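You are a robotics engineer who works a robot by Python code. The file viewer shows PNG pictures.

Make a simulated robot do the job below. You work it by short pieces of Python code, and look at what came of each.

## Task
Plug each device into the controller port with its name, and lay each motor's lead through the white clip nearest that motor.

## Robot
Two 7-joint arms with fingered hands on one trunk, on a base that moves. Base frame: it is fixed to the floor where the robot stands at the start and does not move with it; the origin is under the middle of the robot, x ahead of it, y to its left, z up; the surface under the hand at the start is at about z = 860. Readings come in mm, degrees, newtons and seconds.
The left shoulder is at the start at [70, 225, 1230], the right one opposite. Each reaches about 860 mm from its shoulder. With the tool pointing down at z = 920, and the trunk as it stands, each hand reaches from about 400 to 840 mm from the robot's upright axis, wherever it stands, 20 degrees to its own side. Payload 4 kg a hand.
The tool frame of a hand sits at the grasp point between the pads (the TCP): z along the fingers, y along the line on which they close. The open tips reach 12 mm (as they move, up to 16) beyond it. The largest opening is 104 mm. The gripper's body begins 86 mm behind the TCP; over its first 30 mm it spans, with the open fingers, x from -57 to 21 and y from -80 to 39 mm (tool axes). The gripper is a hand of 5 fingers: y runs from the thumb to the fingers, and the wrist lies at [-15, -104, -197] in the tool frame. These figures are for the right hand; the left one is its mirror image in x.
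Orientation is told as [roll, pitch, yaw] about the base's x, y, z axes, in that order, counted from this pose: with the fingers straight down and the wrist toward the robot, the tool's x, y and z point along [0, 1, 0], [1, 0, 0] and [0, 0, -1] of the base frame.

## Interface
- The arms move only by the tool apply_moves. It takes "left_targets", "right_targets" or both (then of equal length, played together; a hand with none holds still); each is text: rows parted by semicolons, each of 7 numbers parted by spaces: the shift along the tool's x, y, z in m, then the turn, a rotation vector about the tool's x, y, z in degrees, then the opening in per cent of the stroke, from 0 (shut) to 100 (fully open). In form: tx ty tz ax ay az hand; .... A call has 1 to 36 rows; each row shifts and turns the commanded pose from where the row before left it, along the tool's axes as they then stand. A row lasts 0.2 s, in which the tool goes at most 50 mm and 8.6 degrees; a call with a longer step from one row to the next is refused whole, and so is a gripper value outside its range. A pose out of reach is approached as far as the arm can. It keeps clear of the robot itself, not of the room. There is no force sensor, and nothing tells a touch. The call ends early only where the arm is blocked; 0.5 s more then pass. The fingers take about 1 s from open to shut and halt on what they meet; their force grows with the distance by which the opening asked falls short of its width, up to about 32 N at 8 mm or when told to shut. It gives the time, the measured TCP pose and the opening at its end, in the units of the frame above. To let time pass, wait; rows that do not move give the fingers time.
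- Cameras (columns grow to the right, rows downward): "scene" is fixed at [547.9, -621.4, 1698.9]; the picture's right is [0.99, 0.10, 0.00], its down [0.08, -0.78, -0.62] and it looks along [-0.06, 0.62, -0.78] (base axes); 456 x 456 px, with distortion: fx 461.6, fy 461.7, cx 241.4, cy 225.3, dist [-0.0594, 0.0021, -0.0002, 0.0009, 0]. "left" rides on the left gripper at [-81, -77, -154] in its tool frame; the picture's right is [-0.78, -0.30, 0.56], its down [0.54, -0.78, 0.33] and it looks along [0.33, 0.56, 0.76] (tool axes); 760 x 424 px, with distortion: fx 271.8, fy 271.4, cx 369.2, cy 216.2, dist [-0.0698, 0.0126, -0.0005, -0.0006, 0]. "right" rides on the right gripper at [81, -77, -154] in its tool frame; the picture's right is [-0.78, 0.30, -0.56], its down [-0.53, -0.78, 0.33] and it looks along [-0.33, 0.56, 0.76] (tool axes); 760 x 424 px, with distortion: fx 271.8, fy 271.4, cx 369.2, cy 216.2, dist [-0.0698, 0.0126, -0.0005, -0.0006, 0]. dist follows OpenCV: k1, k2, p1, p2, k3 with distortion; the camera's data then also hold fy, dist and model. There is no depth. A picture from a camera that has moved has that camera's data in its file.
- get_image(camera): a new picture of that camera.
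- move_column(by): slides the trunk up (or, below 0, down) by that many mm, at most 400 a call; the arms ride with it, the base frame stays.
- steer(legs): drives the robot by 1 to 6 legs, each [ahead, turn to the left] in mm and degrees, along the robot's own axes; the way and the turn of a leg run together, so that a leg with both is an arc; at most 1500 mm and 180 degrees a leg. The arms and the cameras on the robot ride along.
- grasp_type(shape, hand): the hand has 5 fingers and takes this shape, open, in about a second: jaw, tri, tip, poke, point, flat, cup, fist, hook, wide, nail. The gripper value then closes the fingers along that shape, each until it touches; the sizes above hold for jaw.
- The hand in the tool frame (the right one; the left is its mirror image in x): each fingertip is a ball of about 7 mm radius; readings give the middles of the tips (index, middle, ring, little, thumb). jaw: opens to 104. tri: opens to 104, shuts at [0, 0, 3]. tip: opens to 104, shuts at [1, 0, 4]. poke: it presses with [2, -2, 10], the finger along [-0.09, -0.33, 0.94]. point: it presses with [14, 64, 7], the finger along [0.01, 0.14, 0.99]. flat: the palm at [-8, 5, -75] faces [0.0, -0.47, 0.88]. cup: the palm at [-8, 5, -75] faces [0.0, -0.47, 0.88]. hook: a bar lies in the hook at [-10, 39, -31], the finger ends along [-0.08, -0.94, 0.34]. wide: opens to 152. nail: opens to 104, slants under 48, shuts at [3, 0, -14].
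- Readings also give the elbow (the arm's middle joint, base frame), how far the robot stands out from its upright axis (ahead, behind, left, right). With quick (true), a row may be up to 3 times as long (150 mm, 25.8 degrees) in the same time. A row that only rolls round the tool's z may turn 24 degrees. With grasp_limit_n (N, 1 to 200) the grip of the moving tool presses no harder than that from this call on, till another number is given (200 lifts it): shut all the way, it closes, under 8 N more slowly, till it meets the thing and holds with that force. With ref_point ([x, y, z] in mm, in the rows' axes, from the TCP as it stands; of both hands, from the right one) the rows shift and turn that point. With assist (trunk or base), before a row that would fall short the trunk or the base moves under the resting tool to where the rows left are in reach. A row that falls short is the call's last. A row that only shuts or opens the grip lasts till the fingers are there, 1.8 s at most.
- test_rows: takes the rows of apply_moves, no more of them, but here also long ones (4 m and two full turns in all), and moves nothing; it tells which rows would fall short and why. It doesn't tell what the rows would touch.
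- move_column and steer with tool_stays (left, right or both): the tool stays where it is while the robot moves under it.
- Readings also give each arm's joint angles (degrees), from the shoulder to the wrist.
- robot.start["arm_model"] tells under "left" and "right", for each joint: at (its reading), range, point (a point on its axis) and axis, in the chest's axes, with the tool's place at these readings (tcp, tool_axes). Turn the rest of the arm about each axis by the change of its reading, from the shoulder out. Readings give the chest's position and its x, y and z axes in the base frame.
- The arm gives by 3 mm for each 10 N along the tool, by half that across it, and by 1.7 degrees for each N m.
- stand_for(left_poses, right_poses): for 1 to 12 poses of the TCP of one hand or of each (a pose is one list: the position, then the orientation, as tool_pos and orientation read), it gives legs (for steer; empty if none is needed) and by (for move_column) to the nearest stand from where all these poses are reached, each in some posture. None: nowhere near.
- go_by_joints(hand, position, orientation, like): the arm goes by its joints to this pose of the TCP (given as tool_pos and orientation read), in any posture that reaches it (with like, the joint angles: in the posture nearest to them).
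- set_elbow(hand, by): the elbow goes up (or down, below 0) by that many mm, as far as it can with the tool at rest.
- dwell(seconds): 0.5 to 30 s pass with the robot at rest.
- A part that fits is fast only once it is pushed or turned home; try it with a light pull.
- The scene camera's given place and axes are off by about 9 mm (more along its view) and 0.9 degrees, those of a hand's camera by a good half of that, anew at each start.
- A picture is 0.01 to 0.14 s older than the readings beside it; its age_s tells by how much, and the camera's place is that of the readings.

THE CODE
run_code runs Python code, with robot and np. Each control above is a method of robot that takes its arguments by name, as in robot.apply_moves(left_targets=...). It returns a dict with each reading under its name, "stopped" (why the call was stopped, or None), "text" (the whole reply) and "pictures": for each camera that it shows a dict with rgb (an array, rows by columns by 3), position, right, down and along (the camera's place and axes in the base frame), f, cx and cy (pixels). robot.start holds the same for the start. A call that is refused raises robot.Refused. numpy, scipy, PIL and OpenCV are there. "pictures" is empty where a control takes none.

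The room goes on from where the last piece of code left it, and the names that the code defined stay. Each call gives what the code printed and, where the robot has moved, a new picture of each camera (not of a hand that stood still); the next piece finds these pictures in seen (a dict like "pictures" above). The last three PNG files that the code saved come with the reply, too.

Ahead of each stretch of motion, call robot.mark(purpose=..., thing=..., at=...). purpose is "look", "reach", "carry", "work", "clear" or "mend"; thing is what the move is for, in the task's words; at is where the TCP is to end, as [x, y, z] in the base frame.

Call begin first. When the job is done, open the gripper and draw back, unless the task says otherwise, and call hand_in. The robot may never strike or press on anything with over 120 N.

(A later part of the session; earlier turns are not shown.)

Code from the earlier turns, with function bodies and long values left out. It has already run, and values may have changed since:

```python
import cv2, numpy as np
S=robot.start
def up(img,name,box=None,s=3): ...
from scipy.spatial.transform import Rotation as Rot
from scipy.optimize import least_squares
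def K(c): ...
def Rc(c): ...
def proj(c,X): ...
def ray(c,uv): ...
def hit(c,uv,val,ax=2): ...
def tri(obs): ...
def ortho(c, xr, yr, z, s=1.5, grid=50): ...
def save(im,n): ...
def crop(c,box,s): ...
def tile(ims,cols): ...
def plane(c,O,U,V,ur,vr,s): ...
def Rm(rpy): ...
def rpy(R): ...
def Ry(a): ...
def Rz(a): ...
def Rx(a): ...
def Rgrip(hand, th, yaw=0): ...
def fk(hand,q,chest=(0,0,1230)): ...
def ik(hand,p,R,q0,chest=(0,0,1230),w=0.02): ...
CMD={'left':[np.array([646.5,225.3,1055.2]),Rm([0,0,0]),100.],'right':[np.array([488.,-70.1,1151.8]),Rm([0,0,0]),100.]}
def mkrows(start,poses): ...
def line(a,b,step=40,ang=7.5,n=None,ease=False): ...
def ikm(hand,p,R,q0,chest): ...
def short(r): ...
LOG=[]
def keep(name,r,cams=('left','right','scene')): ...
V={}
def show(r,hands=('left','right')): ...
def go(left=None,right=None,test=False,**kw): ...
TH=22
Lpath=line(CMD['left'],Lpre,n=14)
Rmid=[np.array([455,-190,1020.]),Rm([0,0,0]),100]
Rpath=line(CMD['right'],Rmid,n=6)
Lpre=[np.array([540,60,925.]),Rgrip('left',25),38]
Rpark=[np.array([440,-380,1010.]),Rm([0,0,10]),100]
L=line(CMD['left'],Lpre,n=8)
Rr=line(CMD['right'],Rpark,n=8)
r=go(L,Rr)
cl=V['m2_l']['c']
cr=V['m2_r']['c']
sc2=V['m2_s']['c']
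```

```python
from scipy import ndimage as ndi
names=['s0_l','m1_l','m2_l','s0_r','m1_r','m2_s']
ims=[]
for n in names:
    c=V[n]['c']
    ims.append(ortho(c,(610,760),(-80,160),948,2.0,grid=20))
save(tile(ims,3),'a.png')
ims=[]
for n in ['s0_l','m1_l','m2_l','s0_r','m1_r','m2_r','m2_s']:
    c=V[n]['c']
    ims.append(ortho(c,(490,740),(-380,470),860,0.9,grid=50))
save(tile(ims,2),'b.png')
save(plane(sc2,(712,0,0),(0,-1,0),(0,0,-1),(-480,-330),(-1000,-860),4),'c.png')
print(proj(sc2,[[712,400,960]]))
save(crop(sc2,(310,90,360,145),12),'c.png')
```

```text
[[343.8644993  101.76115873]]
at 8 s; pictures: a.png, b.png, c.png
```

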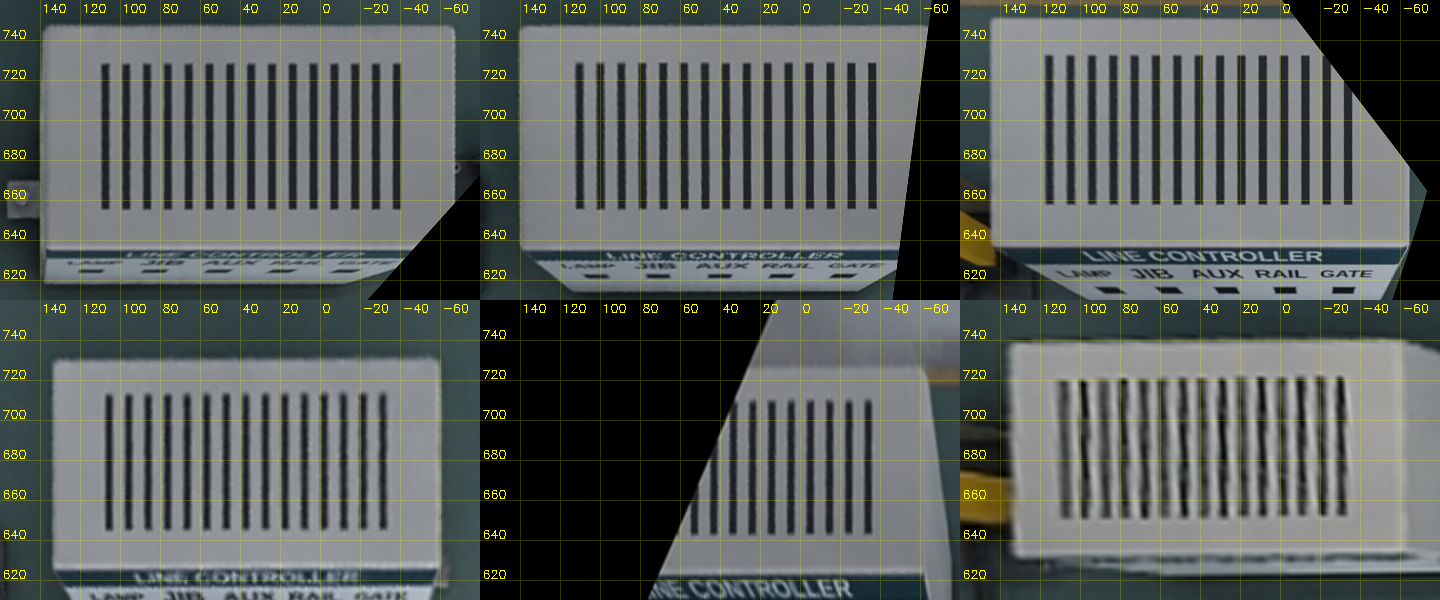

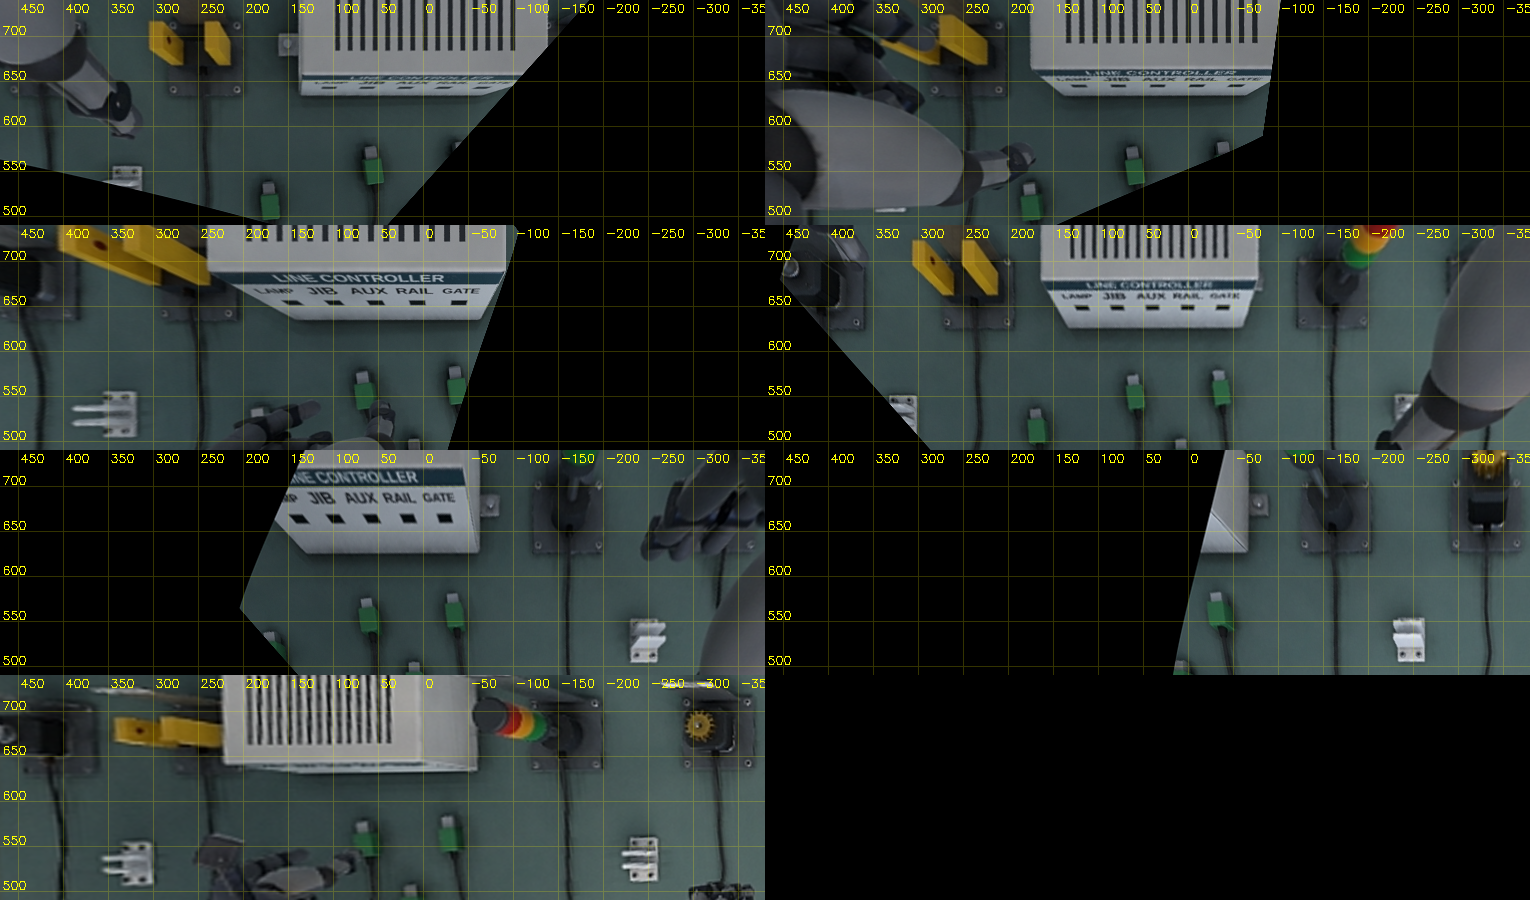

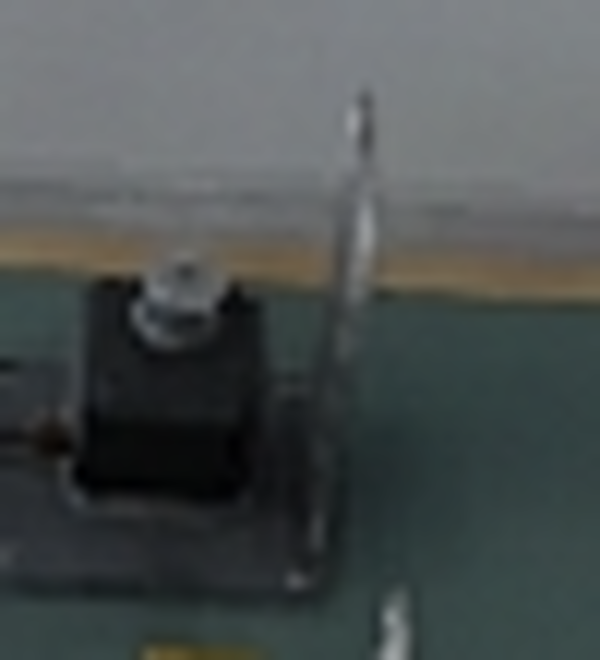

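```python
def gray(c):
    if 'g' not in c: c['g']=c['rgb'].astype(np.float32).mean(2)
    return c['g']
def withpose(c,p,R):   # R rows = right, down, along
    d=dict(c); d['position']=np.array(p,float); d['right'],d['down'],d['along']=R; return d
OBS={n:{} for n in ['s0_l','m1_l','m2_l','s0_r','m1_r','m2_r','m2_s']}
def o2(n,key,col,row): OBS[n][key]=proj(V[n]['c'],[760-row/2,160-col/2,948])[0]
for n,l in {'s0_l':[(0,1,105,64),(0,0,105,209),(14,1,397,64),(14,0,397,209)],'m1_l':[(0,1,99,63),(0,0,99,209),(14,1,392,63),(14,0,392,209)],
 'm2_l':[(0,1,89,56),(0,0,89,204),(12,1,345,56),(14,0,388,205)],'s0_r':[(0,1,109,94),(0,0,109,230),(14,1,383,93),(14,0,383,229)],
 'm1_r':[(14,1,388,101),(14,0,388,235),(6,0,234,235),(7,1,253,101)],'m2_s':[(0,1,105,81),(0,0,106,218),(14,1,384,77),(14,0,385,215)]}.items():
    for i,e,col,row in l: o2(n,('v',i,e),col,row)
def blob(c,uv,rad=5):
    g=gray(c); u,v=np.round(uv).astype(int)
    s=g[v-rad:v+rad+1,u-rad:u+rad+1]; w=np.clip((np.percentile(s,75)+s.min())/2-s,0,None)
    yy,xx=np.mgrid[-rad:rad+1,-rad:rad+1]; return np.array([u+(w*xx).sum()/w.sum(),v+(w*yy).sum()/w.sum()])
for n,l in {'s0_l':[(552,251),(589,231),(629,210),(672,186),(720,162)],'m1_l':[(466,279),(509,288),(559,298),(617,309),(685,323)],'m2_l':[(455,183),(478,214),(504,254),(535,302),(572,360)],
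  's0_r':[(211,158),(233,172),(254,185),(273,197),(293,209)],'m1_r':[(147,15),(177,37),(206,58),(233,78),(259,97)]}.items():
    for i,uv in enumerate(l): OBS[n][('p',i)]=np.array(uv,float)
ims=[]
for n in ['s0_l','m1_l','m2_l','s0_r','m1_r','m2_r']:
    c=V[n]['c']
    ims.append(ortho(c,(490,730),(180,470) if n in('s0_l','m1_l','m2_l','s0_r') else (-380,-90),862,2.0,grid=0))
ims.append(ortho(V['s0_r']['c'],(490,730),(-380,-90),862,2.0,grid=0))
ims.append(ortho(sc2,(490,730),(180,470),862,2.0,grid=0));ims.append(ortho(sc2,(490,730),(-380,-90),862,2.0,grid=0))
save(np.clip(tile(ims,3)*1.5,0,255).astype(np.uint8),'a.png')
```

```text
at 8 s; pictures: a.png
```

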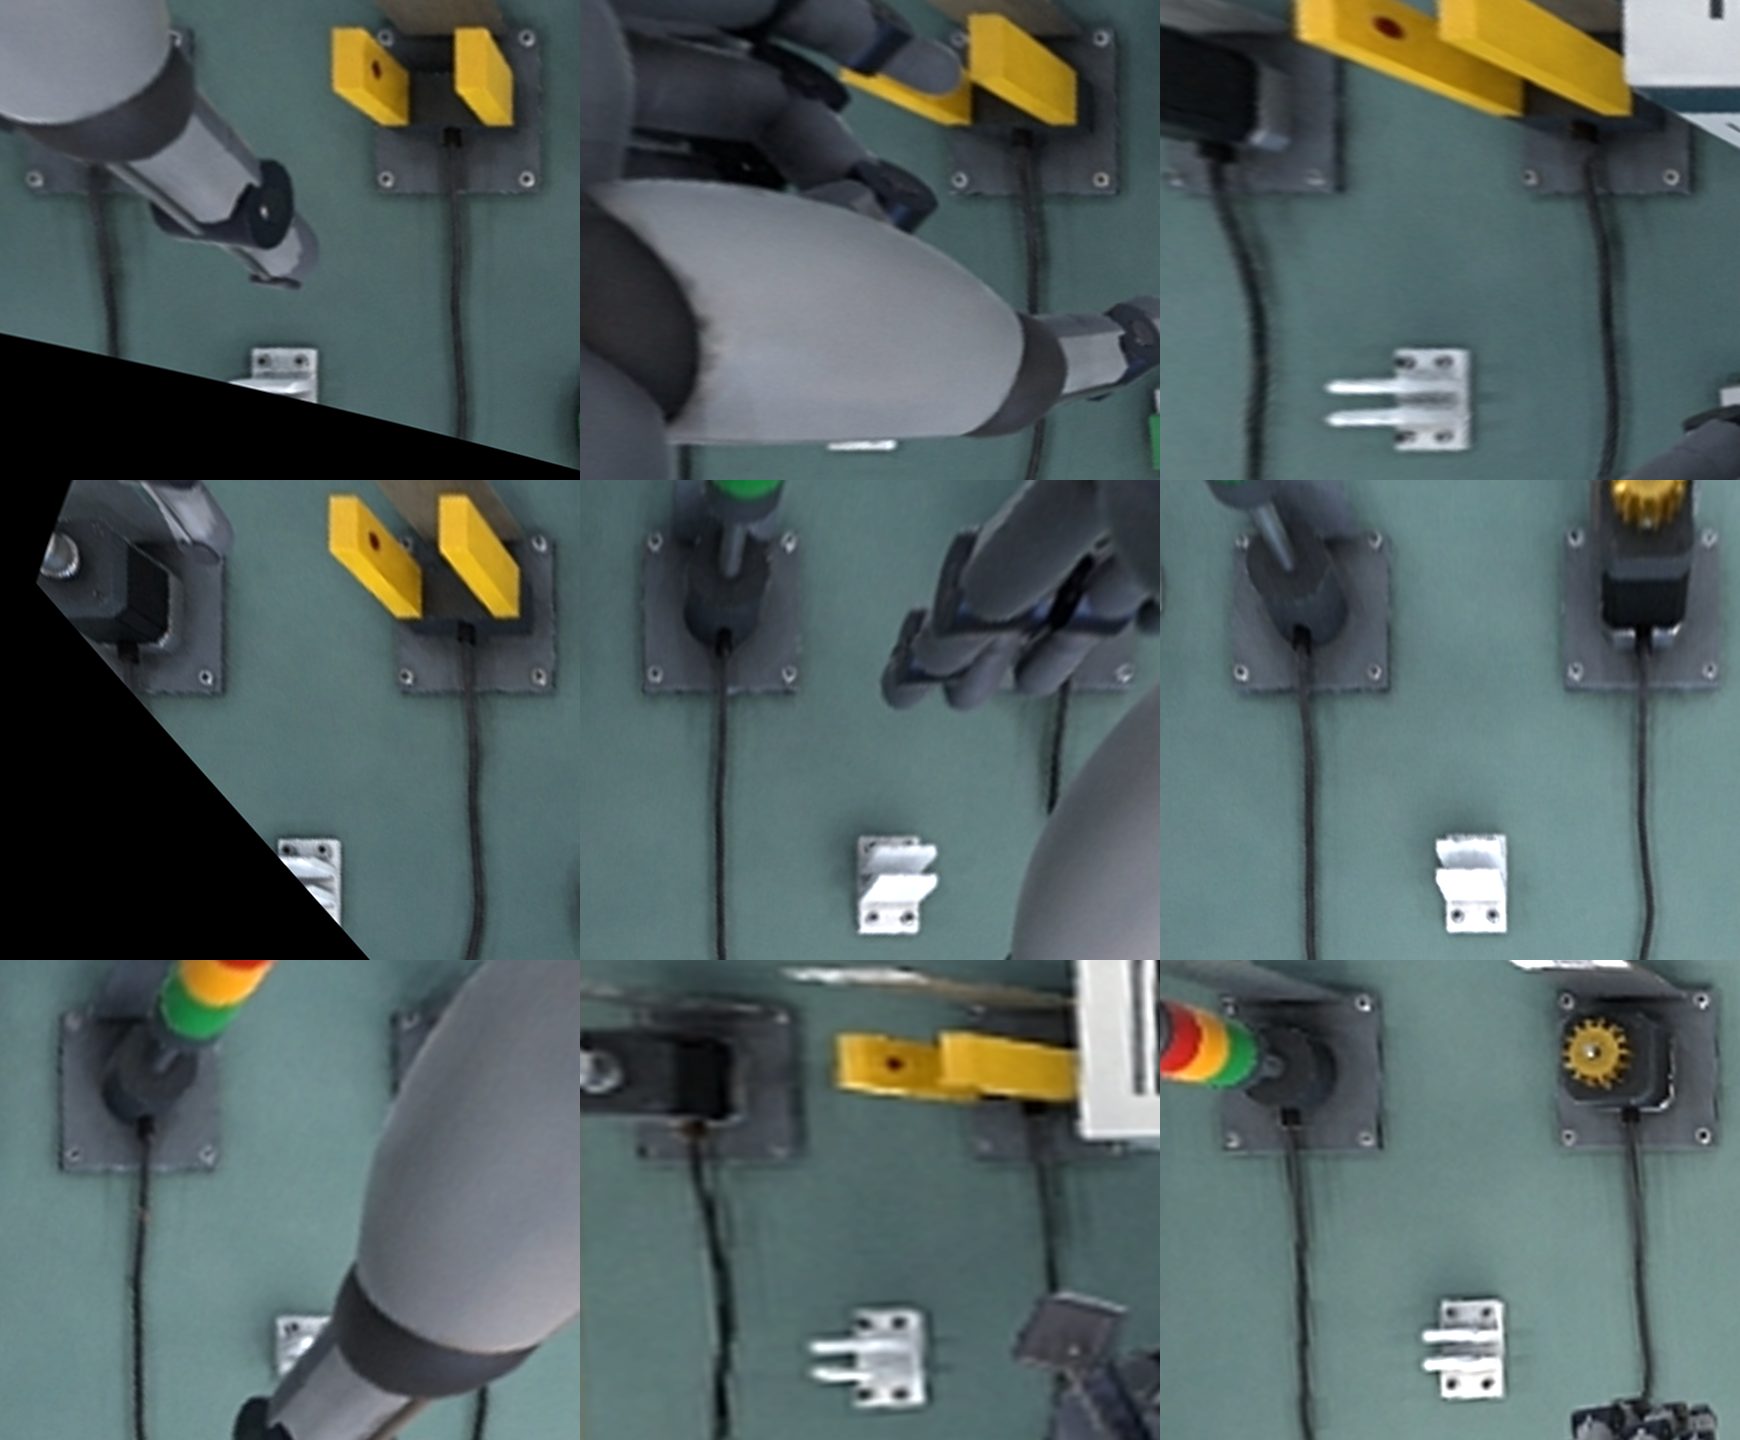

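```python
picks=[('s0_l',0,470,[('LM',0,0,34,179),('G',1,0,386,37),('G',1,1,527,38),('G',0,0,386,179),('G',0,1,527,179),('CL',1,0,263,360),('CL',1,1,300,360)]),
('m1_l',1,470,[('G',1,0,961,38),('G',1,1,1101,38),('G',0,0,960,179),('G',0,1,1101,179)]),
('m2_l',2,470,[('G',0,0,1530,177),('G',0,1,1671,177),('LM',0,1,1317,177),('CL',1,0,1405,361),('CL',1,1,1445,361),('CL',0,0,1404,437),('CL',0,1,1444,437)]),
('s0_r',3,470,[('LM',0,1,205,677),('G',1,1,539,543),('G',0,0,406,677),('G',0,1,539,677),('CL',1,0,289,849),('CL',1,1,323,849)]),
('m1_r',4,-90,[('LA',1,0,655,541),('LA',1,1,789,541),('LA',0,0,655,674),('LA',0,1,789,674),('RM',0,1,1124,673),('CR',0,0,873,917),('CR',0,1,908,917)]),
('m2_r',5,-90,[('LA',1,1,1374,539),('LA',0,0,1241,672),('LA',0,1,1375,672),('RM',1,0,1575,537),('RM',1,1,1709,537),('RM',0,0,1575,670),('RM',0,1,1709,670),('CR',0,0,1457,915),('CR',0,1,1492,915)]),
('s0_r',6,-90,[('LA',0,0,74,1154),('LA',0,1,208,1154),('LA',1,0,75,1020)]),
('m2_s',7,470,[('CL',1,0,862,1323),('CL',1,1,898,1323),('CL',0,0,863,1393),('CL',0,1,900,1393)]),
('m2_s',8,-90,[('LA',1,0,1229,1003),('LA',1,1,1363,1002),('LA',0,0,1232,1140),('LA',0,1,1366,1138),('RM',1,0,1566,1001),('RM',1,1,1702,1000),('RM',0,0,1568,1137),('RM',0,1,1703,1135),('CR',1,0,1451,1312),('CR',1,1,1486,1312),('CR',0,0,1452,1384),('CR',0,1,1487,1383)])]
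for n,t,y0,l in picks:
    for d,ix,iy,col,row in l:
        OBS[n][('s',d,ix,iy)]=proj(V[n]['c'],[730-(row-480*(t//3))/2,y0-(col-580*(t%3))/2,862])[0]
M=dict(fx=630,cy=38,yaw=0,top=950,v0=20,v1=88,vp=10,vc=0,pp=36,pz=902,sz=864,sa=68,cz=864,ca=36,cb=18,
       LMx=668,LMy=405,Gx=668,Gy=240,LAx=668,LAy=-158,RMx=668,RMy=-330,CLx=530,CLy=322,CRx=530,CRy=-243)
def W(M,a,b,z):
    s,c=np.sin(np.radians(M['yaw'])),np.cos(np.radians(M['yaw']))
    return np.array([M['fx']+c*a-s*b,M['cy']+s*a+c*b,z])
def pt(M,k):
    if k[0]=='v': return W(M,M['v1'] if k[2] else M['v0'],M['vc']+(7-k[1])*M['vp'],M['top'])
    if k[0]=='p': return W(M,0,(2-k[1])*M['pp'],M['pz'])
    if k[0]=='s':
        d=k[1]; a,b,z=(M['ca'],M['cb'],M['cz']) if d[0]=='C' else (M['sa'],M['sa'],M['sz'])
        o=Rz(M['yaw'])@[(k[2]-.5)*a,(.5-k[3])*b,0]
        return np.array([M[d+'x'],M[d+'y'],z])+o
# nominal mounts
def toolpose(e):
    h=e['cam']; return np.array(e['r'][h+'_tool_pos']),Rm(e['r'][h+'_orientation'])
NOM={'left':(np.array([-81.,-77.3,-154.]),Rot.from_rotvec([38.64,38.5,143.62],degrees=True).as_matrix()),'right':(np.array([81.,-78.5,-154.]),Rot.from_rotvec([38.58,-38.44,-143.62],degrees=True).as_matrix())}
HE={'left':np.zeros(6),'right':np.zeros(6)}
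DV={n:np.zeros(6) for n in OBS}
def toolprior(e):
    h=e['cam']; p,R=toolpose(e)
    p2=e['c']['position']-R@NOM[h][0]
    return (p+p2+e['cmd'][0])/3,R
def camof(n,HE,d):
    e=V[n]; h=e['cam']
    if h=='scene':
        return withpose(e['c'],e['c']['position']+d[:3],Rc(e['c'])@Rot.from_rotvec(d[3:],degrees=True).as_matrix().T)
    p,R=toolprior(e); p=p+d[:3]; R=Rot.from_rotvec(d[3:],degrees=True).as_matrix()@R
    return withpose(e['c'],p+R@(NOM[h][0]+HE[h][:3]),NOM[h][1]@Rot.from_rotvec(HE[h][3:],degrees=True).as_matrix().T@R.T)
SIG={'v':0.25,'p':0.25,'s':0.4}
def BA(verbose=True):
    ks=list(M); ns=list(OBS)
    for n in ns: DV.setdefault(n,np.zeros(6))
    x0=np.r_[[M[k] for k in ks],HE['left'],HE['right'],np.concatenate([DV[n] for n in ns])]
    def un(x):
        m=dict(zip(ks,x)); o=len(ks); he={'left':x[o:o+6],'right':x[o+6:o+12]}; o+=12
        return m,he,{n:x[o+6*i:o+6*i+6] for i,n in enumerate(ns)}
    def f(x):
        m,he,dv=un(x); out=[]
        cache={}
        for n in ns:
            c=camof(n,he,dv[n]); kk=list(OBS[n])
            for k in kk:
                if k not in cache: cache[k]=pt(m,k)
            sg=np.array([SIG[k[0]]*(2 if k[0]=='v' else 1) for k in kk])[:,None]
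            out.append(((proj(c,[cache[k] for k in kk])-np.array([OBS[n][k] for k in kk]))/sg).ravel())
            out.append(dv[n]/([9,9,9,.9,.9,.9] if V[n]['cam']=='scene' else [.7,.7,.7,.07,.07,.07]))
        for h in he: out.append(he[h]/[4,4,4,.5,.5,.5])
        return np.concatenate(out)
    r=least_squares(f,x0,loss='soft_l1',f_scale=2.)
    m,he,dv=un(r.x); M.update(m); HE.update(he); DV.update(dv)
    sd=np.sqrt(np.diag(np.linalg.pinv(r.jac.T@r.jac))); sm,sh,_=un(sd)
    if verbose:
        print({k:(round(float(M[k]),2),round(float(sm[k]),2)) for k in M})
        for h in HE: print(h,HE[h].round(2),sh[h].round(2))
        for n in ns:
            c=camof(n,HE,DV[n]); res={t:[proj(c,pt(M,k))[0]-OBS[n][k] for k in OBS[n] if k[0]==t] for t in 'vps'}
            print(n,DV[n].round(2),{t:(len(v),round(float(np.sqrt(np.mean(np.square(v)))),2)) for t,v in res.items() if v})
BA(False)
def cam(n): return camof(n,HE,DV[n])
def samp(c,X,img=None):
    uv=proj(c,X); g=gray(c) if img is None else img
    return ndi.map_coordinates(g,[uv[:,1],uv[:,0]],order=1,mode='nearest'),uv
def inside(c,uv,m=3): 
    h,w=c['rgb'].shape[:2]; return (uv[:,0].min()>m and uv[:,0].max()<w-1-m and uv[:,1].min()>m and uv[:,1].max()<h-1-m)
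def meas_vents(c):
    o={}
    for i in range(15):
        b0=M['vc']+(7-i)*M['vp']
        for e in (0,1):
            a0=M['v1'] if e else M['v0']; sg=1 if e else -1
            bs=np.arange(-5,5.01,.2); As=a0-sg*np.arange(4,16,1.)
            X=np.array([W(M,a,b0+b,M['top']) for a in As for b in bs]); g,uv=samp(c,X)
            if not inside(c,uv): continue
            p=g.reshape(len(As),-1).mean(0); hi=(p[:4].mean()+p[-4:].mean())/2; lo=p.min()
            if hi-lo<25: continue
            w=np.clip(hi-p-0.2*(hi-lo),0,None); b=(w*bs).sum()/w.sum()
            ts=np.arange(-6,6.01,.2)
            X=np.array([W(M,a0+sg*t,b0+b+db,M['top']) for db in(-.6,0,.6) for t in ts]); g,uv=samp(c,X)
            if not inside(c,uv): continue
            p=g.reshape(3,-1).mean(0); lo,hi=p[:12].mean(),p[-12:].mean()
            if hi-lo<25: continue
            mid=(lo+hi)/2; j=np.argmax(p>mid)
            if j==0: continue
            t=ts[j-1]+.2*(mid-p[j-1])/(p[j]-p[j-1])
            o[('v',i,e)]=proj(c,W(M,a0+sg*t,b0+b,M['top']))[0]
    return o
def meas_ports(c,which=range(5),pr=False):
    o={}
    for i in which:
        b0=(2-i)*M['pp']; bs=np.arange(-12,12.01,.3); zs=np.arange(-9.5,9.51,.3)
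        X=np.array([W(M,0,b0+b,M['pz']+z) for z in zs for b in bs]); g,uv=samp(c,X)
        if not inside(c,uv,1): continue
        g=g.reshape(len(zs),-1); hi=np.percentile(g,85); lo=np.percentile(g,3)
        w=np.clip((hi-g)/(hi-lo)*2-.5,0,1)
        b=(w.sum(0)*bs).sum()/w.sum(); z=(w.sum(1)*zs).sum()/w.sum()
        if pr: print('  port',i,round(b,2),round(z,2),'w',round(w.sum(1).max()*.3,1),'h',round(w.sum(0).max()*.3,1))
        o[('p',i)]=proj(c,W(M,0,b0+b,M['pz']+z))[0]
    return o
for it in range(2):
    for n in ['s0_l','m1_l','m2_l','s0_r','m1_r']:
        c=cam(n)
        for k in [k for k in OBS[n] if k[0]=='v']: del OBS[n][k]
        OBS[n].update(meas_vents(c)); 
        if it: print(n)
        OBS[n].update(meas_ports(c,pr=it))
    BA(it==1)
```

```text
s0_l
  port 0 -0.02 -0.06 w 13.6 h 10.0
  port 1 0.05 -0.03 w 13.7 h 10.0
  port 2 0.05 -0.06 w 13.6 h 9.9
  port 3 0.01 -0.0 w 13.5 h 9.7
  port 4 -0.01 -0.01 w 13.3 h 9.5
m1_l
  port 0 0.07 -0.28 w 13.7 h 10.0
  port 1 -0.01 -0.14 w 13.6 h 9.7
  port 2 -0.04 -0.02 w 13.6 h 9.2
  port 3 0.0 0.09 w 13.5 h 9.3
  port 4 0.02 0.19 w 13.4 h 9.3
m2_l
  port 0 0.1 0.06 w 13.1 h 9.2
  port 1 -0.09 0.06 w 13.1 h 9.2
  port 2 0.04 -0.01 w 13.4 h 9.2
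  port 3 0.0 0.02 w 13.4 h 9.2
  port 4 0.04 -0.02 w 13.4 h 9.2
s0_r
  port 0 -0.06 -0.03 w 13.5 h 9.0
  port 1 -0.02 -0.05 w 13.3 h 9.1
  port 2 0.05 -0.04 w 13.5 h 9.1
  port 3 -0.02 -0.06 w 13.4 h 9.1
  port 4 0.05 -0.24 w 13.4 h 9.1
m1_r
  port 1 -0.01 -0.16 w 13.4 h 9.3
  port 2 -0.04 -0.12 w 13.4 h 9.2
  port 3 0.02 -0.12 w 13.3 h 9.3
  port 4 0.02 -0.12 w 13.4 h 9.2
{'fx': (633.8, 1.02), 'cy': (39.82, 1.06), 'yaw': (0.11, 0.18), 'top': (949.44, 3.78), 'v0': (20.49, 0.13), 'v1': (90.23, 0.34), 'vp': (9.99, 0.04), 'vc': (-0.01, 0.07), 'pp': (35.95, 0.13), 'pz': (904.61, 3.81), 'sz': (865.16, 3.86), 'sa': (67.94, 0.27), 'cz': (865.17, 3.85), 'ca': (36.11, 0.39), 'cb': (17.71, 0.3), 'LMx': (673.51, 1.51), 'LMy': (409.14, 1.87), 'Gx': (673.79, 1.16), 'Gy': (239.38, 1.33), 'LAx': (674.6, 1.29), 'LAy': (-160.18, 1.17), 'RMx': (674.64, 1.63), 'RMy': (-329.84, 1.46), 'CLx': (534.1, 1.31), 'CLy': (323.32, 1.67), 'CRx': (534.5, 1.45), 'CRy': (-245.1, 1.38)}
left [ 0.33  2.66  8.38  0.08  0.03 -0.07] [1.19 1.15 3.66 0.1  0.08 0.17]
right [ 0.56 -0.49 -5.77 -0.58  0.19 -0.02] [1.64 1.69 3.68 0.14 0.1  0.18]
s0_l [-0.12 -0.4   0.19 -0.01  0.    0.03] {'v': (30, 0.04), 'p': (5, 0.04), 's': (7, 0.14)}
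m1_l [ 0.08  0.55 -0.19  0.03 -0.   -0.05] {'v': (30, 0.08), 'p': (5, 0.05), 's': (4, 0.15)}
m2_l [ 0.07 -0.17 -0.2  -0.02  0.    0.02] {'v': (28, 0.05), 'p': (5, 0.06), 's': (7, 0.22)}
s0_r [ 0.21  0.03 -0.14  0.01 -0.   -0.02] {'v': (30, 0.05), 'p': (5, 0.03), 's': (9, 0.17)}
m1_r [-0.57 -0.08 -0.01 -0.01  0.01  0.03] {'v': (16, 0.07), 'p': (5, 0.15), 's': (7, 0.07)}
m2_r [ 0.29  0.12  0.3   0.01 -0.01 -0.01] {'s': (9, 0.11)}
m2_s [-0.86 -3.24  9.91 -0.02  0.26 -0.48] {'v': (4, 0.23), 's': (16, 0.13)}
at 8 s; pictures: none, as the robot has not moved
```

```python
def toolof(n):
    e=V[n]; p,R=toolprior(e); d=DV[n]
    return p+d[:3],Rot.from_rotvec(d[3:],degrees=True).as_matrix()@R
def overlay(c,box,s,lines=(),circles=(),gain=1.6):
    im=np.clip(crop(c,box,s).astype(float)*gain,0,255).astype(np.uint8)
    def T(uv): return (uv-np.array(box[:2])+.5)*s-.5
    for a,b,col in lines:
        q=T(proj(c,[a,b])); cv2.line(im,tuple(np.round(q[0]*16).astype(int)),tuple(np.round(q[1]*16).astype(int)),col,1,cv2.LINE_AA,4)
    for X,rad in circles:
        d=X-c['position']; d=d/np.linalg.norm(d); u=np.cross(d,[0,0,1.]); u/=np.linalg.norm(u); v=np.cross(d,u)
        q=T(proj(c,[X+rad*(np.cos(t)*u+np.sin(t)*v) for t in np.linspace(0,2*np.pi,24)]))
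        for p in q: cv2.circle(im,tuple(np.round(p).astype(int)),1,(255,255,0),-1)
    return im
ims=[]
for n,box in (('m2_l',(330,205,420,345)),('m1_l',(320,195,420,360)),('s0_l',(335,330,425,390))):
    p,R=toolof(n); tips=V[n]['r']['left_fingertips']
    ims.append(overlay(cam(n),box,6,circles=[(p+R@np.array(t),7) for t in tips]))
save(tile(ims,3),'a.png')
PL={'RAIL':(550,60),'JIB':(478,8),'LAMP':(553,-35),'GATE':(511,168)}
ims=[]
for k,(x,y) in PL.items():
    for n in ['s0_l','m1_l','m2_l','s0_r','m1_r']:
        ims.append(np.clip(ortho(cam(n),(x-30,x+40),(y-25,y+25),872,5,grid=10)*1.6,0,255).astype(np.uint8))
save(tile(ims,5),'b.png')
```

```text
at 8 s; pictures: a.png, b.png
```

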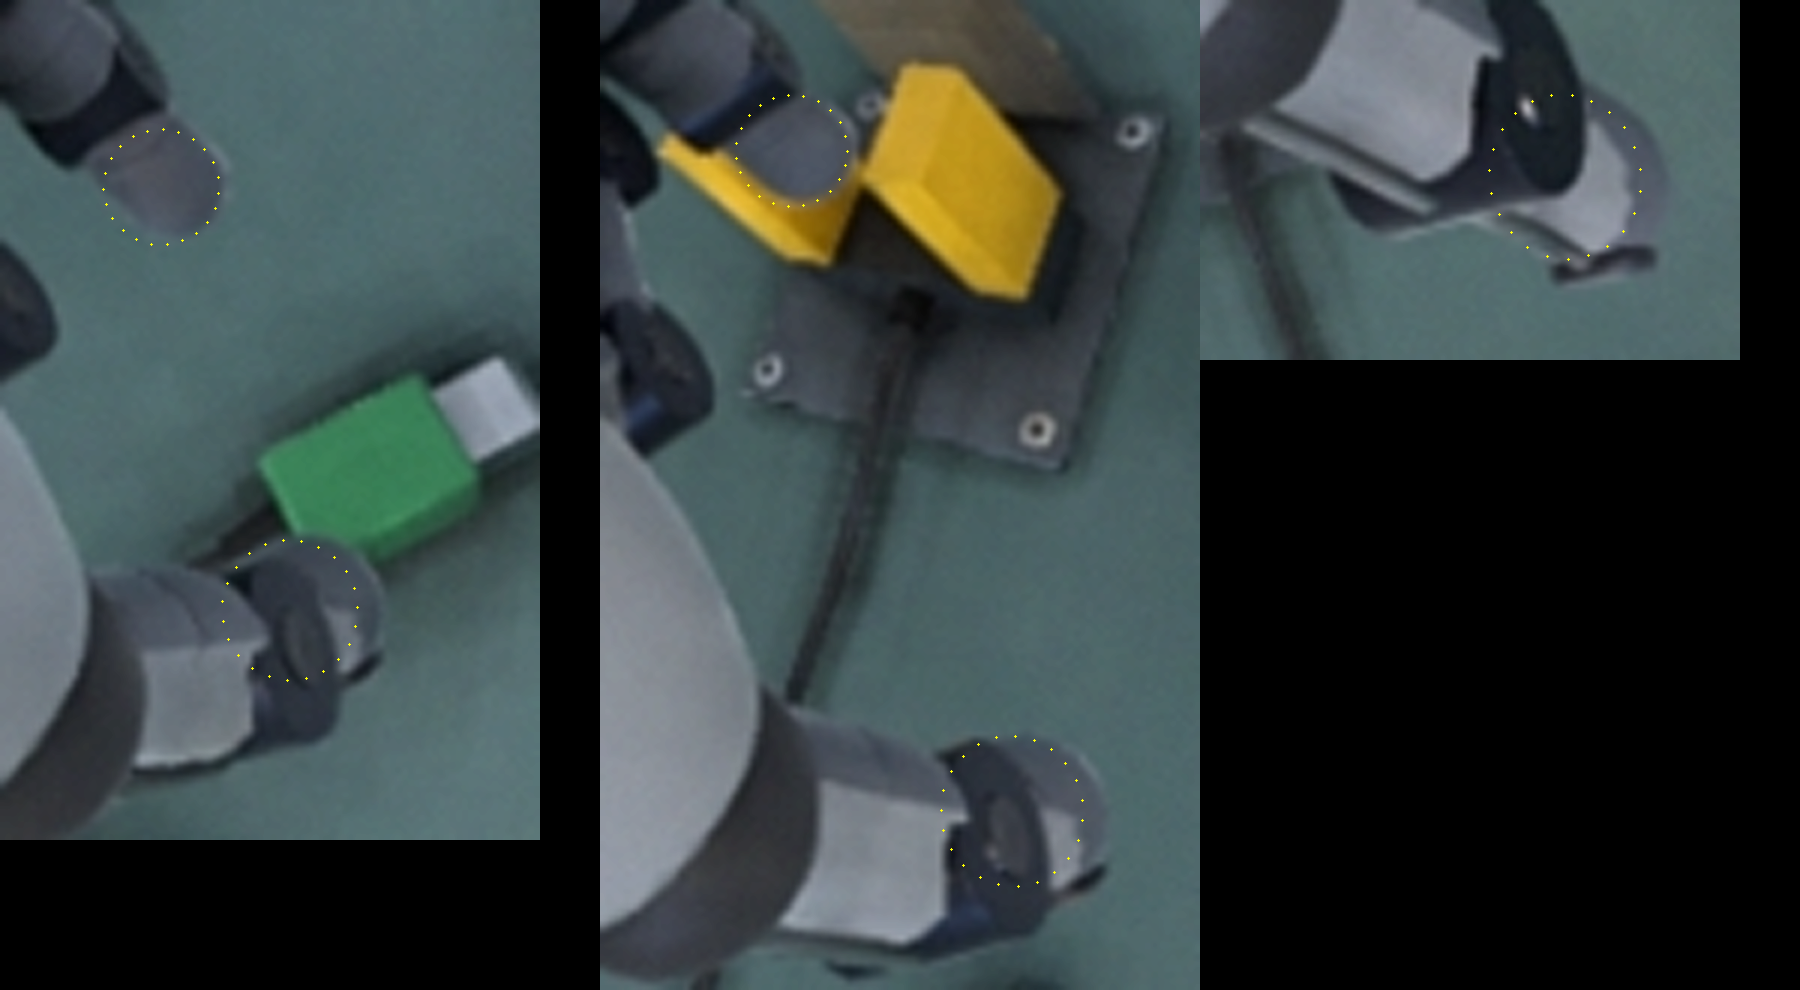

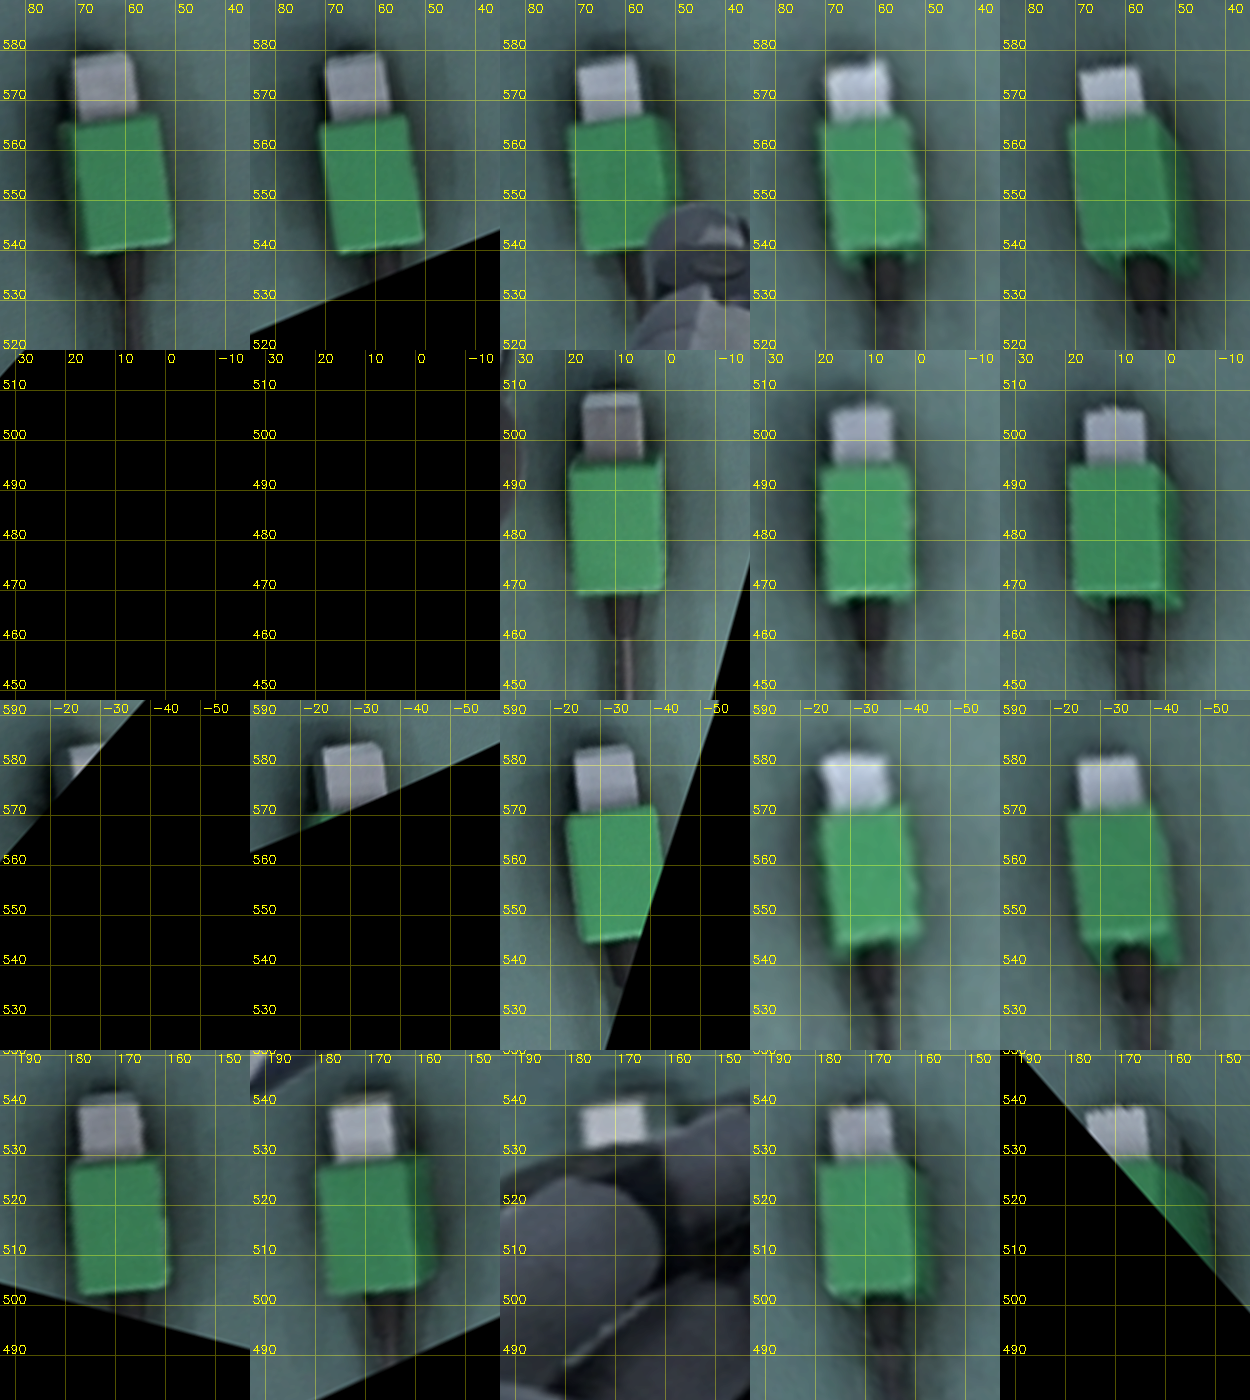

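```python
from scipy.spatial import ConvexHull
import itertools
def chbox(c0,h,ch):
    # chamfered box: list of (normal, vertices)
    c0=np.array(c0,float);h=np.array(h,float)
    if ch>0:
        Vv=[]
        for s in itertools.product((-1,1),repeat=3):
            for a in range(3):
                v=(h-ch)*s; v[a]=h[a]*s[a]; Vv.append(v)
        ns=[n for n in itertools.product((-1,0,1),repeat=3) if any(n)]
    else:
        Vv=[h*s for s in itertools.product((-1,1),repeat=3)]; ns=[n for n in itertools.product((-1,0,1),repeat=3) if np.abs(n).sum()==1]
    Vv=np.array(Vv); F=[]
    for n in ns:
        n=np.array(n,float); d=Vv@n; P_=Vv[d>d.max()-1e-6]; m=P_.mean(0)
        u=P_[0]-m; w=np.cross(n,u); o=np.argsort(np.arctan2((P_-m)@w/np.linalg.norm(w),(P_-m)@u/np.linalg.norm(u)))
        F.append((n,P_[o]+c0))
    return F
PD=dict(L=26.,Wd=18.,H=12.,l=12.,w=12.,h=8.)
_pc={}
def plugfaces(D):
    key=tuple(round(D[k],4) for k in PD)
    if key not in _pc:
        # origin: middle of the body's front face; x along the nose
        _pc[key]=(chbox((-D['L']/2,0,0),(D['L']/2,D['Wd']/2,D['H']/2),0.7),chbox((D['l']/2,0,0),(D['l']/2,D['w']/2,D['h']/2),0),chbox((-D['L']-4.5,0,0),(4.5,3,3),1.5))
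    return _pc[key]
SS=8
def render(c,box,p,R,D):
    body,met,boot=plugfaces(D); cc=R.T@(c['position']-p)
    order=[(2,boot),(0,body),(1,met)] if cc[0]>0 else ([(1,met),(0,body),(2,boot)] if cc[0]<-D['L'] else [(1,met),(2,boot),(0,body)])
    w,h=box[2]-box[0],box[3]-box[1]; idm=np.zeros((h*SS,w*SS),np.uint8)
    for j,F in order:
        for i,(n,P_) in enumerate(F):
            if n@(cc-P_[0])<=0: continue
            uv=(proj(c,P_@R.T+p)-box[:2]+.5)*SS-.5
            cv2.fillConvexPoly(idm,np.round(uv*16).astype(np.int32),(1+i if j==0 else 30+i if j==1 else 40),cv2.LINE_8,4)
    return idm
def design(idm,ids,sig=0.6):
    h,w=idm.shape[0]//SS,idm.shape[1]//SS; cols=[]
    def dn(a): return cv2.GaussianBlur(cv2.resize(a.astype(np.float32),(w,h),interpolation=cv2.INTER_AREA),(5,5),sig).ravel()
    for i in ids: cols.append(dn(idm==i))
    return np.array(cols).T,dn(idm==0)
class PView:
    def __init__(s,c,p,R,D,mask=None,pad=4):
        s.c=c; cs=np.array([[x,y,z] for x in(-D['L']-2,D['l']) for y in(-D['Wd']/2,D['Wd']/2) for z in(-D['H']/2,D['H']/2)])
        uv=proj(c,cs@R.T+p); H_,W_=c['rgb'].shape[:2]
        s.box=np.array([max(0,int(uv[:,0].min())-8),max(0,int(uv[:,1].min())-8),min(W_,int(uv[:,0].max())+9),min(H_,int(uv[:,1].max())+9)])
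        b=s.box; idm=render(c,b,p,R,D); s.ids=[i for i in np.unique(idm) if i>0]
        sil=cv2.resize(((idm>0)&(idm<40)).astype(np.float32),(b[2]-b[0],b[3]-b[1]),interpolation=cv2.INTER_AREA)>.5
        m=ndi.distance_transform_edt(~sil)<=pad
        if mask is not None: m&=~mask[b[1]:b[3],b[0]:b[2]]
        s.m=m.ravel(); s.I=c['rgb'][b[1]:b[3],b[0]:b[2]].reshape(-1,3).astype(float)
        yy,xx=np.mgrid[0:b[3]-b[1],0:b[2]-b[0]]; ctr=proj(c,p+R@[-7,0,0])[0]-b[:2]
        ang=np.arctan2(yy-ctr[1],xx-ctr[0]).ravel()
        s.bg=np.array([np.ones_like(ang)]+[f(k*ang) for k in(1,2,3,4) for f in(np.sin,np.cos)]).T
    def res(s,p,R,D,full=False):
        A,b0=design(render(s.c,s.box,p,R,D),s.ids); A=np.c_[A,b0[:,None]*s.bg]
        Am=A[s.m]; I=s.I[s.m]; mu=I.mean(0)
        co=np.linalg.solve(Am.T@Am+0.02*np.eye(A.shape[1]),Am.T@(I-mu))
        if full: return (A@co+mu)
        return ((Am@co+mu-I)/6.).ravel()
    def pic(s,p,R,D,z=6):
        b=s.box; sh=(b[3]-b[1],b[2]-b[0],3); a=s.res(p,R,D,True); a[~s.m]=0
        o=np.hstack([s.I.reshape(sh),a.reshape(sh),np.where(s.m[:,None],np.abs(a-s.I)*3,0).reshape(sh)])
        return cv2.resize(np.clip(o*1.6,0,255).astype(np.uint8),None,fx=z,fy=z,interpolation=cv2.INTER_NEAREST)
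def gn(f,x0,steps,it=8,fs=2.5):
    x=np.array(x0,float); steps=np.array(steps,float)
    def cost(r): return (np.sqrt(1+(r/fs)**2)-1).sum()
    r=f(x)
    for _ in range(it):
        J=np.array([(f(x+np.eye(len(x))[i]*steps[i])-f(x-np.eye(len(x))[i]*steps[i]))/(2*steps[i]) for i in range(len(x))]).T
        w=1/np.sqrt(1+(r/fs)**2); Hh=J.T@(J*w[:,None]); dx=-np.linalg.solve(Hh+1e-6*np.eye(len(x)),J.T@(w*r))
        best=None
        for a in (2.,1.,.4):
            r2=f(x+a*dx)
            if best is None or cost(r2)<best[0]: best=(cost(r2),a,r2)
        if best[0]>=cost(r): break
        x=x+best[1]*dx; r=best[2]
    return x,np.sqrt(np.diag(np.linalg.inv(Hh+1e-6*np.eye(len(x))))),np.sqrt((r**2).mean())
PP={'RAIL':[566.3,62.2,866,6.],'JIB':[495.3,10.5,866,0.],'LAMP':[571.2,-31.8,866,6.],'GATE':[529,170.5,866,4.]}
use={'RAIL':['s0_l','s0_r','m1_r','m2_l','m1_l'],'JIB':['m2_l','s0_r','m1_r'],'LAMP':['m2_l','s0_r','m1_r'],'GATE':['s0_l','m1_l','s0_r']}
mk=np.zeros((424,760),np.uint8); cv2.circle(mk,(381,308),16,1,-1); cv2.rectangle(mk,(340,298),(380,340),1,-1)
import time; t0=time.time()
for k in PP:
    x=PP[k]; pv=[PView(cam(n),np.array(x[:3]),Rz(x[3]),PD,mask=(mk>0) if (n=='m2_l' and k=='RAIL') else None) for n in use[k]]
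    def f(x):
        D=dict(zip(PD,x[4:])); return np.concatenate([v.res(x[:3],Rz(x[3]),D) for v in pv]+[(x[4:]-list(PD.values()))/1.])
    xx,sd,rms=gn(f,np.r_[x,list(PD.values())],[.2,.2,.2,.7]+[.3]*6,it=6)
    print(k,xx.round(2),sd.round(2),round(rms,2),time.time()-t0)
    if k=='RAIL': save(tile([v.pic(xx[:3],Rz(xx[3]),dict(zip(PD,xx[4:])),5) for v in pv],2),'a.png')
```

```text
RAIL [566.9   62.89 866.22   8.18  26.47  17.73  12.95  11.38  11.79   7.36] [0.01 0.01 0.05 0.04 0.02 0.04 0.12 0.02 0.02 0.12] 0.84 13.297128438949585
JIB [495.82  10.62 864.21   1.66  26.25  18.34  17.19  11.03  11.87  11.24] [0.02 0.01 0.05 0.04 0.03 0.03 0.13 0.03 0.03 0.11] 0.88 20.756770133972168
LAMP [571.89 -31.97 866.     7.05  26.34  17.62  13.09  11.84  12.22   5.01] [0.01 0.01 0.09 0.05 0.02 0.04 0.19 0.03 0.02 0.24] 0.87 28.25281810760498
GATE [529.35 170.46 865.54   5.04  26.23  17.68  15.77  10.84  12.02  10.23] [0.02 0.02 0.08 0.06 0.03 0.06 0.18 0.04 0.03 0.17] 0.76 35.73804211616516
at 8 s; pictures: none, as the robot has not moved
```

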